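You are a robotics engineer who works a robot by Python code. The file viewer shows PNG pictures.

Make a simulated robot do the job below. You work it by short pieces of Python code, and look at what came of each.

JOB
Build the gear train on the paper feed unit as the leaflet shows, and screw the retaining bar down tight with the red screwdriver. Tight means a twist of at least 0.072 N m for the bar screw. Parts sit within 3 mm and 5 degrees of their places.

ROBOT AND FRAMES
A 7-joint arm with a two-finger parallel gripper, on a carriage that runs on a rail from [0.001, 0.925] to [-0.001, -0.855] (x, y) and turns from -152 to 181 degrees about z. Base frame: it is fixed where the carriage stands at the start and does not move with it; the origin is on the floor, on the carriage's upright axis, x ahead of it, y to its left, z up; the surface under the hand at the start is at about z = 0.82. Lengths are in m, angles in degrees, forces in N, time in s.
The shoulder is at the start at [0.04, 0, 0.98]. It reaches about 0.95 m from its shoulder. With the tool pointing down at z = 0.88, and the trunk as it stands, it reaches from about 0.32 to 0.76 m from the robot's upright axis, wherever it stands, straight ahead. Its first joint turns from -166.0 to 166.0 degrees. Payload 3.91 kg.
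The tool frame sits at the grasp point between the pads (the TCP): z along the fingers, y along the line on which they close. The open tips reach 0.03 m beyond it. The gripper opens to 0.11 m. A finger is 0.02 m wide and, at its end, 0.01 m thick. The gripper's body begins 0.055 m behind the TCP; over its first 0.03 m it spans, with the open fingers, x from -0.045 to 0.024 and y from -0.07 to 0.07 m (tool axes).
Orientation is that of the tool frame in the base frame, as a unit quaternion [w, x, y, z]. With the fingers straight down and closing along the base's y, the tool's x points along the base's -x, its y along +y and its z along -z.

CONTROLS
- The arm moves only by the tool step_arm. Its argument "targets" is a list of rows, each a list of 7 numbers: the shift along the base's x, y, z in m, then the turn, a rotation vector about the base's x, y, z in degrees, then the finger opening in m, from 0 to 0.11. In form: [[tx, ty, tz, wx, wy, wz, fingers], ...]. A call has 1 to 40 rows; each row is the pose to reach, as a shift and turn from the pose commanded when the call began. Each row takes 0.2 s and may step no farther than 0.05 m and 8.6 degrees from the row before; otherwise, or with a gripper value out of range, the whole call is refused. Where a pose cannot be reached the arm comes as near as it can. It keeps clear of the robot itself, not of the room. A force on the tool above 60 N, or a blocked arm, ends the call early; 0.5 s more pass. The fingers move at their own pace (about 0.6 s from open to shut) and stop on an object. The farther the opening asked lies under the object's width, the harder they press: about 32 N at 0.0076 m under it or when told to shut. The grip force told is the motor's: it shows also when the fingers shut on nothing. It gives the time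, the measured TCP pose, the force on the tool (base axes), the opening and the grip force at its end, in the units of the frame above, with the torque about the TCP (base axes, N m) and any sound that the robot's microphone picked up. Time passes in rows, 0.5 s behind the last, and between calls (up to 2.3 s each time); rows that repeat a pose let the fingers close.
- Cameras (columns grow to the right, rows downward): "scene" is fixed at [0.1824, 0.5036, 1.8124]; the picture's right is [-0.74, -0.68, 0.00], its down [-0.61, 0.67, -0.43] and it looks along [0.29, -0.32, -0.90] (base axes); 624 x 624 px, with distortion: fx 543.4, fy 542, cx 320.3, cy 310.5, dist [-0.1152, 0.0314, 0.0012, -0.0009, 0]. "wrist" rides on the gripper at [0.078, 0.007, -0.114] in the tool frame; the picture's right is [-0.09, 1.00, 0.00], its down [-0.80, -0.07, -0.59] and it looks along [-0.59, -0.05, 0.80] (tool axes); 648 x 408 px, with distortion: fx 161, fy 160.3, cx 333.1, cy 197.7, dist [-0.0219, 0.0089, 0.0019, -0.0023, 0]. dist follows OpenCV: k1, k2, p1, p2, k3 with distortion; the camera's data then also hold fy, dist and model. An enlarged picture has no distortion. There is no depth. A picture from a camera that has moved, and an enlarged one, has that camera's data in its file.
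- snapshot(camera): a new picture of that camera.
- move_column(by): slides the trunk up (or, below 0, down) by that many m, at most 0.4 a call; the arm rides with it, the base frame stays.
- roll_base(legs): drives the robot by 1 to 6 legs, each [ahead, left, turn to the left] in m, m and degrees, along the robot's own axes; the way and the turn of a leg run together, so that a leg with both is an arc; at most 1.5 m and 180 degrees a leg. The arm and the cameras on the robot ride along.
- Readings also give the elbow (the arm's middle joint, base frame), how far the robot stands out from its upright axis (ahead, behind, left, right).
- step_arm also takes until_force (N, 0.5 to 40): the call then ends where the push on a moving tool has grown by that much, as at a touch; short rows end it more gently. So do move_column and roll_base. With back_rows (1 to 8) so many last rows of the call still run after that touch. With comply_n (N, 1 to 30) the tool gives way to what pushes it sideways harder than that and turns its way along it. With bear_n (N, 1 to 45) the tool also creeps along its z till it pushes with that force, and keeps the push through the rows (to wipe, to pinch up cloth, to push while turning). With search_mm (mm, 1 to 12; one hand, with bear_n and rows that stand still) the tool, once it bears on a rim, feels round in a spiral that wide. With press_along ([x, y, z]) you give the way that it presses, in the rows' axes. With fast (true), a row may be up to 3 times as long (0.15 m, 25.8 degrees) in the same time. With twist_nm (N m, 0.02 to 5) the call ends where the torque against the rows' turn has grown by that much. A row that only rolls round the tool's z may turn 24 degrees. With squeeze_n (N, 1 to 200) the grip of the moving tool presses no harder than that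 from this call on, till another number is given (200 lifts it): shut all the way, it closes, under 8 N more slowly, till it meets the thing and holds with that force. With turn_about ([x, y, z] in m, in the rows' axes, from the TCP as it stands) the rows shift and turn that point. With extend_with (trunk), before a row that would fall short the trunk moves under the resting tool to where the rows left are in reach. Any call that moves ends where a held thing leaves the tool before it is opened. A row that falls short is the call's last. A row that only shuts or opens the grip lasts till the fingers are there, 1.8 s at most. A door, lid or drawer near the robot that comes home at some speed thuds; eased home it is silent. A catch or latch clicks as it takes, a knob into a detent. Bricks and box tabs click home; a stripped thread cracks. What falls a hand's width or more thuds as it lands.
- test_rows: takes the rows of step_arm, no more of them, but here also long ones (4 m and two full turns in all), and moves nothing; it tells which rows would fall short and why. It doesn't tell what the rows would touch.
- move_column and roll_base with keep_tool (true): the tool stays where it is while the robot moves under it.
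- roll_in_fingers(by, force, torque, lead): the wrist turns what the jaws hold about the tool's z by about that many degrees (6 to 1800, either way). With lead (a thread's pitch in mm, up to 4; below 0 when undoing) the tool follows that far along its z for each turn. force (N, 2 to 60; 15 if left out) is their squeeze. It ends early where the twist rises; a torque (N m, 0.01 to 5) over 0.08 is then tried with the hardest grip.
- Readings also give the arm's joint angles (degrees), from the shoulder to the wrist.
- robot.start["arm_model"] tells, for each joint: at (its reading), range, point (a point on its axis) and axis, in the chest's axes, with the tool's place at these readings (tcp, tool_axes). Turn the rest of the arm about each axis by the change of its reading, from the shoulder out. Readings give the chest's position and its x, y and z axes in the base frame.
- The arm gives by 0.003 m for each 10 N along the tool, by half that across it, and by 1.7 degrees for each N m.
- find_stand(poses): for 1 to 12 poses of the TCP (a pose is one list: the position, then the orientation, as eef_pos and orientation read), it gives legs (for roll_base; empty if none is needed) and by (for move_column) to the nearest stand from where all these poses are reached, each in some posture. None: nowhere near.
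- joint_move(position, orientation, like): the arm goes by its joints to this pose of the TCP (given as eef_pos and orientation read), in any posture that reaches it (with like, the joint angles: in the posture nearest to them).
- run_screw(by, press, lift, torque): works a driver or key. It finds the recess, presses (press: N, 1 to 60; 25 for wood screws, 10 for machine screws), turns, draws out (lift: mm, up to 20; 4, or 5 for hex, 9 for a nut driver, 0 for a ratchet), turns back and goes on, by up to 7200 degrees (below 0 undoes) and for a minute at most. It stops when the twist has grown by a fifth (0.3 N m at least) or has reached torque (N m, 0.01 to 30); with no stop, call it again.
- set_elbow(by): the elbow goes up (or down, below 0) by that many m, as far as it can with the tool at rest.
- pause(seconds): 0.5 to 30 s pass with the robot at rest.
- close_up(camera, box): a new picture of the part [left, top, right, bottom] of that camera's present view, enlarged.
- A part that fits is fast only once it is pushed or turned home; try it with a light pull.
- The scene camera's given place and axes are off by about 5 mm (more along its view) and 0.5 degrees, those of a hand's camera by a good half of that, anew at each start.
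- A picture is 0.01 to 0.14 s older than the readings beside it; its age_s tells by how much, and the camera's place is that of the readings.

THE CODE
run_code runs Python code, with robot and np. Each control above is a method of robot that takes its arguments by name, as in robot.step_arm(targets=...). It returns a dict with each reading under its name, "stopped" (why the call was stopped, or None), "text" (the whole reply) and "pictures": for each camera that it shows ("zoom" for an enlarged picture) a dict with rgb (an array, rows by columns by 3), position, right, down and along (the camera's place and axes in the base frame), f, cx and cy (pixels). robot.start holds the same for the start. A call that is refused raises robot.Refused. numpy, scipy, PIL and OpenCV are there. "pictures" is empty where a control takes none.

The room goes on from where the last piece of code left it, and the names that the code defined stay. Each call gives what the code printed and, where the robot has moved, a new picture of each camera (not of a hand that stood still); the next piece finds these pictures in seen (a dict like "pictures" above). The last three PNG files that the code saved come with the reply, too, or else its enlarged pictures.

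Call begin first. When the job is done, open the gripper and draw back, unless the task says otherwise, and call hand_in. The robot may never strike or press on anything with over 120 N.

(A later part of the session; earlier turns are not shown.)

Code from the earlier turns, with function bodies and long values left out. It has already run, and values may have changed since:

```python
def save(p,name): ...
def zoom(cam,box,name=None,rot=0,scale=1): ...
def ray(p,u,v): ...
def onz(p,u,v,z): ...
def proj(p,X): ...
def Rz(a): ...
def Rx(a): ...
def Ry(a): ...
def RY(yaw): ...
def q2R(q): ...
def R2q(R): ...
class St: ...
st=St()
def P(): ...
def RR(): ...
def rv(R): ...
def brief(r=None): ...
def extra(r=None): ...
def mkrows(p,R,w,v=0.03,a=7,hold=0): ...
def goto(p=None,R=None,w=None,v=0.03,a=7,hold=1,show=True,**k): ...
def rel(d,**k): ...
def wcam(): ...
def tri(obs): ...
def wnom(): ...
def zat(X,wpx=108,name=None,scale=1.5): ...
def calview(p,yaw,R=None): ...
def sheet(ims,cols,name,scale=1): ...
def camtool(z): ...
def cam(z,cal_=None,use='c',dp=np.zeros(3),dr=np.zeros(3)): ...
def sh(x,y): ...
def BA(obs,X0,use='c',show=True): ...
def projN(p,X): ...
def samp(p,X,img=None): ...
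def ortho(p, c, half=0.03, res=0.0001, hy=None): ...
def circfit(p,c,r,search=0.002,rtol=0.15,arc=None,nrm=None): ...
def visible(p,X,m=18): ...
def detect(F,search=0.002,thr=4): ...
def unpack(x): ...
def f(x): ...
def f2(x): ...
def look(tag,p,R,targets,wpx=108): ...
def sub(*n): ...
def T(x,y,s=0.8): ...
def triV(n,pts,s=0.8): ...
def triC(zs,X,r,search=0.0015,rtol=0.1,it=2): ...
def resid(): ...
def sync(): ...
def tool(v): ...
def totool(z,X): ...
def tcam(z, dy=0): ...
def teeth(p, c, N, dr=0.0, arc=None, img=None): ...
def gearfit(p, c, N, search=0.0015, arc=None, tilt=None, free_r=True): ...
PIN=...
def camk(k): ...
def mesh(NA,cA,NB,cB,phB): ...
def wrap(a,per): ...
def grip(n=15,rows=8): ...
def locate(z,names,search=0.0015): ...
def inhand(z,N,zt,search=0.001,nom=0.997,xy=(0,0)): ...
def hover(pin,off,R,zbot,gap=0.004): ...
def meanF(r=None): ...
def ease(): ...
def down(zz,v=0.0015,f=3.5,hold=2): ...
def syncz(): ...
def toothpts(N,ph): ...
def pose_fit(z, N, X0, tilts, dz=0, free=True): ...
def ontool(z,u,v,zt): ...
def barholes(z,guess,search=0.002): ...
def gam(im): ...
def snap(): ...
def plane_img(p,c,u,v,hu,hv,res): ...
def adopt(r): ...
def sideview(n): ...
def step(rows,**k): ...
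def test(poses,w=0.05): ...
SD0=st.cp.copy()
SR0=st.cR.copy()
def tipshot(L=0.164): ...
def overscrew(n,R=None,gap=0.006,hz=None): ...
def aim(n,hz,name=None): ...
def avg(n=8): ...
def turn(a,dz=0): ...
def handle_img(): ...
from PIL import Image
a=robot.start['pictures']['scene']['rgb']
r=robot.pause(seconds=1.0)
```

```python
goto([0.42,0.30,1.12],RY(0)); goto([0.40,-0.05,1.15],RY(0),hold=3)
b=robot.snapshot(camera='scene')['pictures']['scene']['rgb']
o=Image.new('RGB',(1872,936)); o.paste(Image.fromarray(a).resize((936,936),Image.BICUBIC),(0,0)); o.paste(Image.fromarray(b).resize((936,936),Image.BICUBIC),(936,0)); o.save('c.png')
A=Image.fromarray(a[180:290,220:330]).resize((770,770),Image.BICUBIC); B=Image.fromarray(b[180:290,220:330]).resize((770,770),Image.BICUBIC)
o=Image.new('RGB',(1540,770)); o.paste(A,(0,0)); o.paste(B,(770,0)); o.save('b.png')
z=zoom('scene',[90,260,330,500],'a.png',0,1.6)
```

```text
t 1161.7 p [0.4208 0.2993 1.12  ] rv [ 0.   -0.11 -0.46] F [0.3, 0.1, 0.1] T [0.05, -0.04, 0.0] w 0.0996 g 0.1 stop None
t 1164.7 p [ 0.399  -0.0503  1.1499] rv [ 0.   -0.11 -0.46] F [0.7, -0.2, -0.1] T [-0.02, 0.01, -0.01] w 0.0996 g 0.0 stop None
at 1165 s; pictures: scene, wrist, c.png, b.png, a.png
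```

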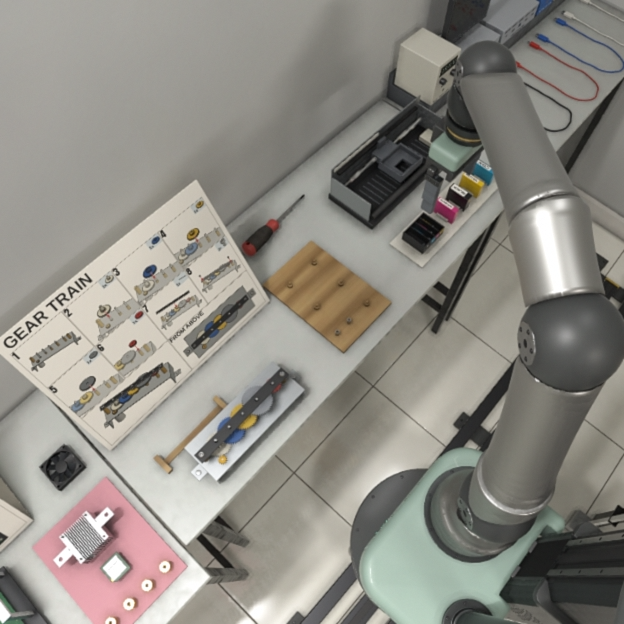

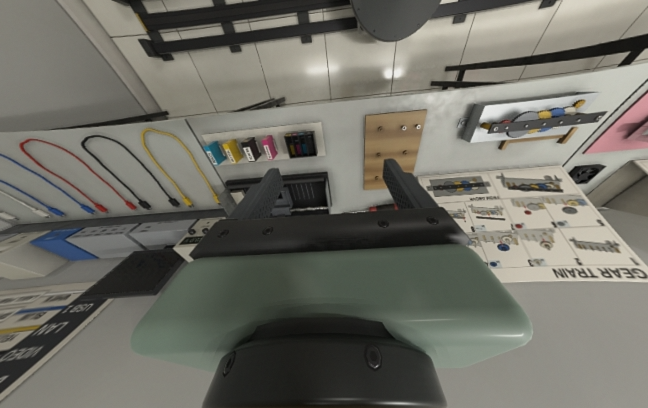

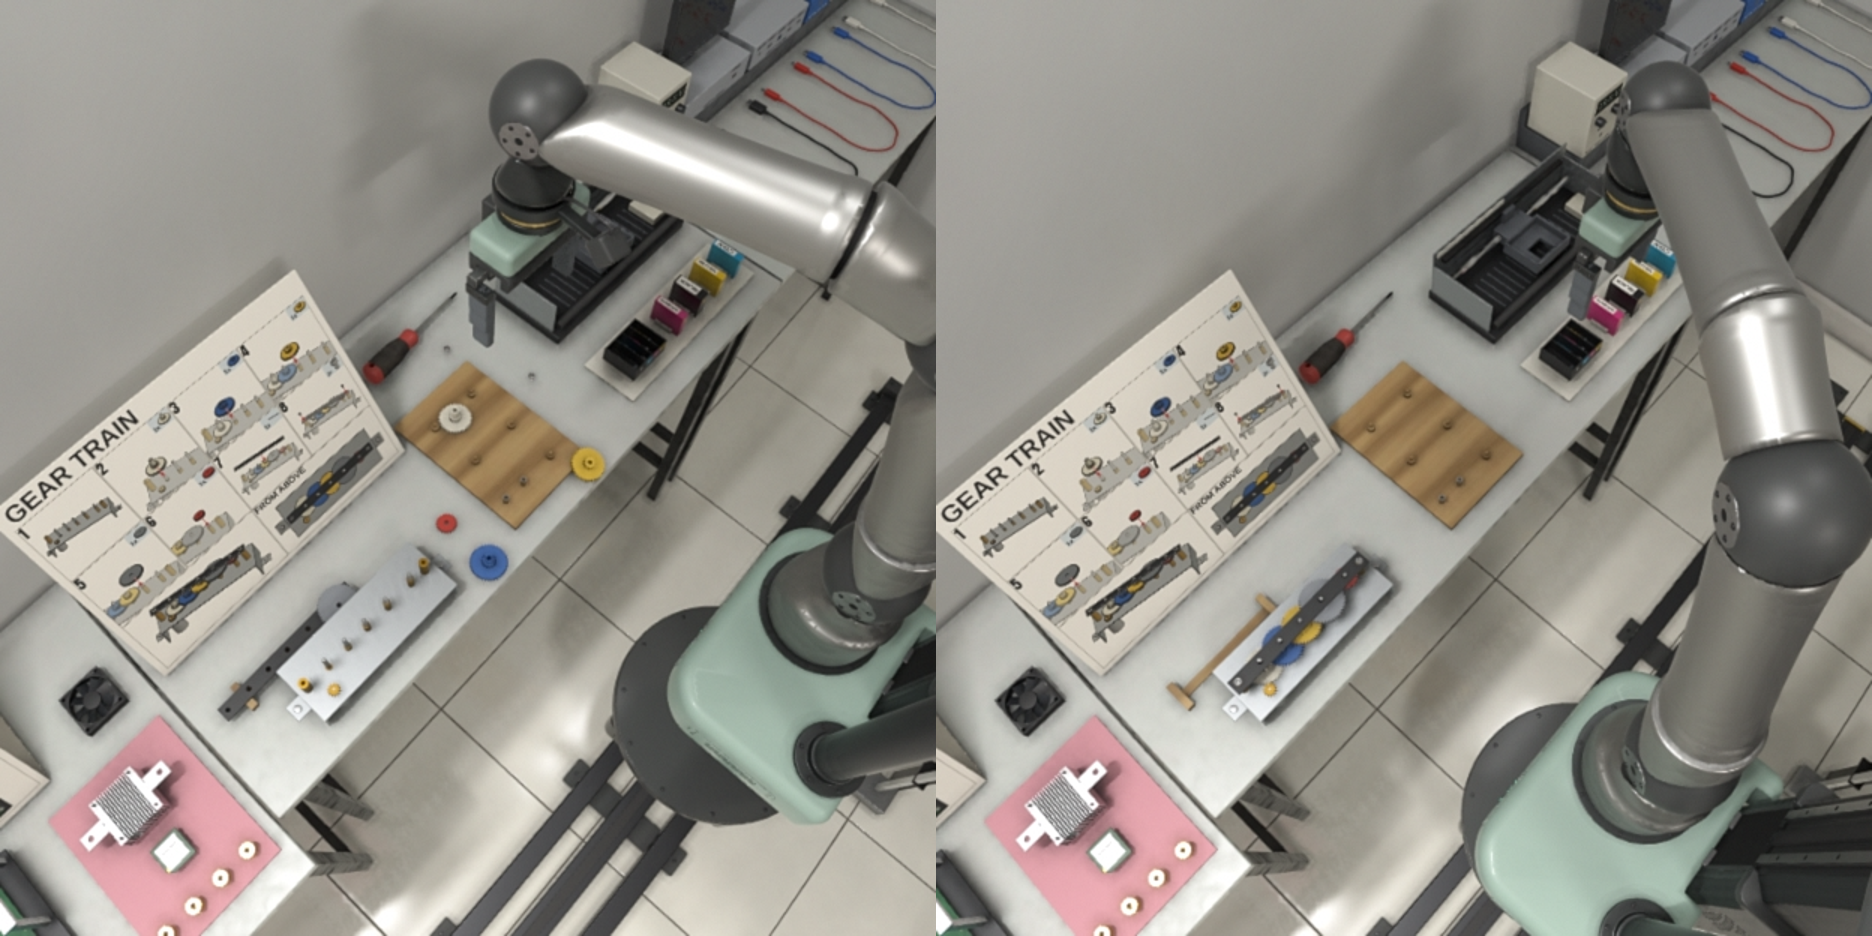

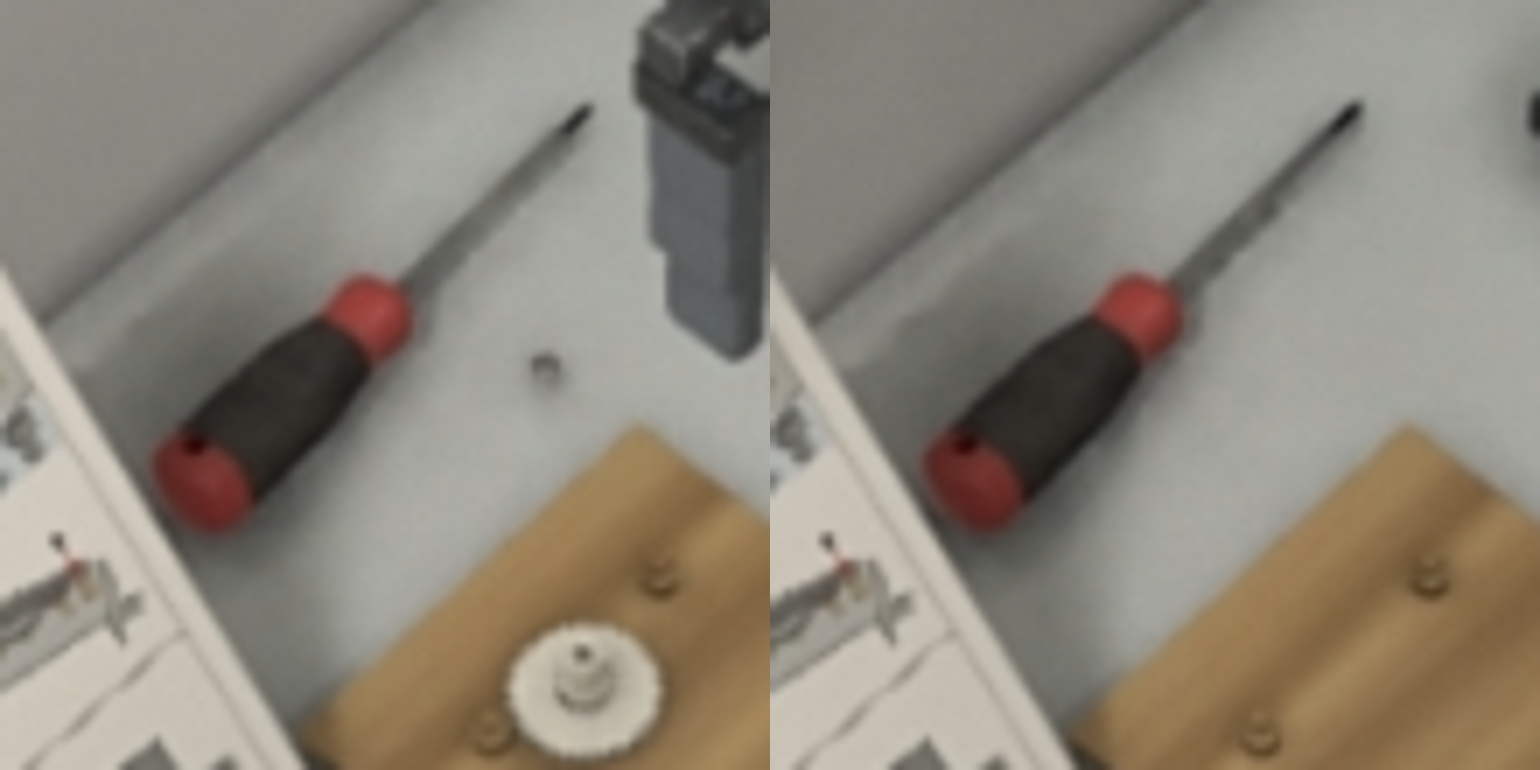

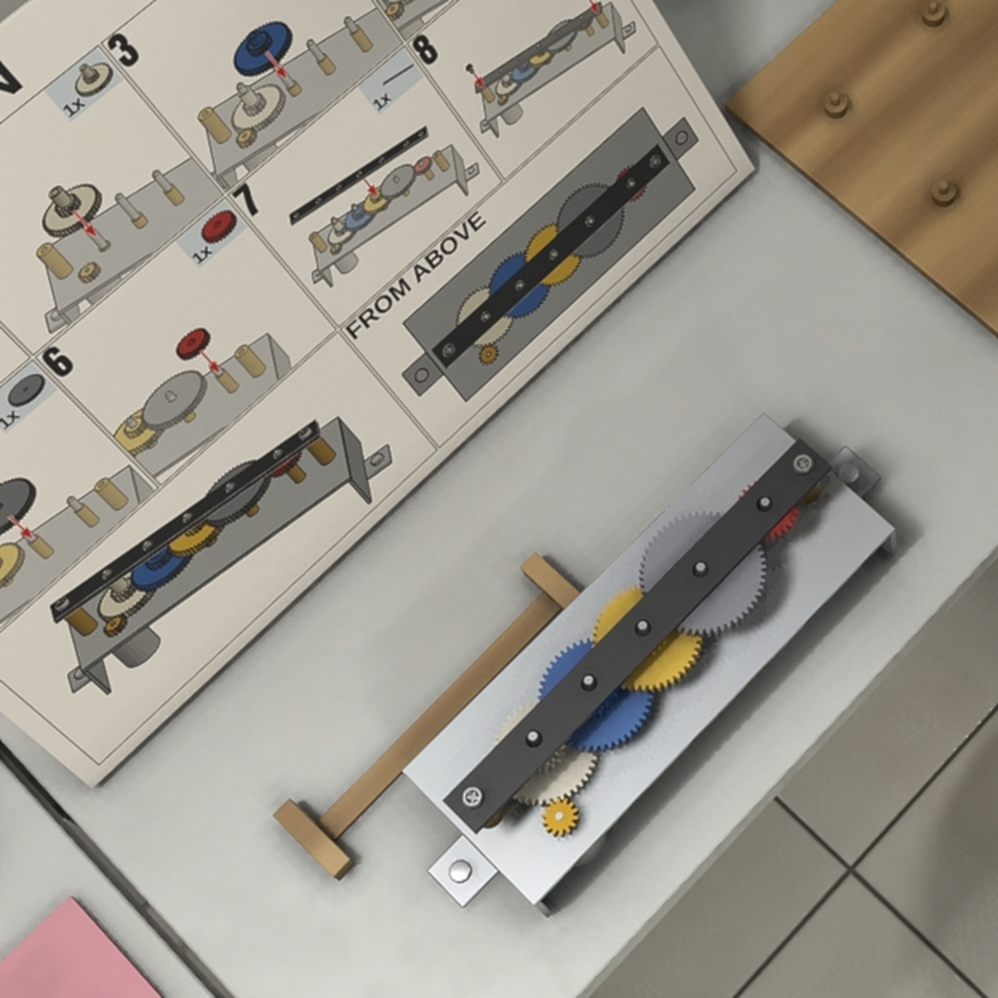

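Request:
hand_in()

```text
Handed in.
```

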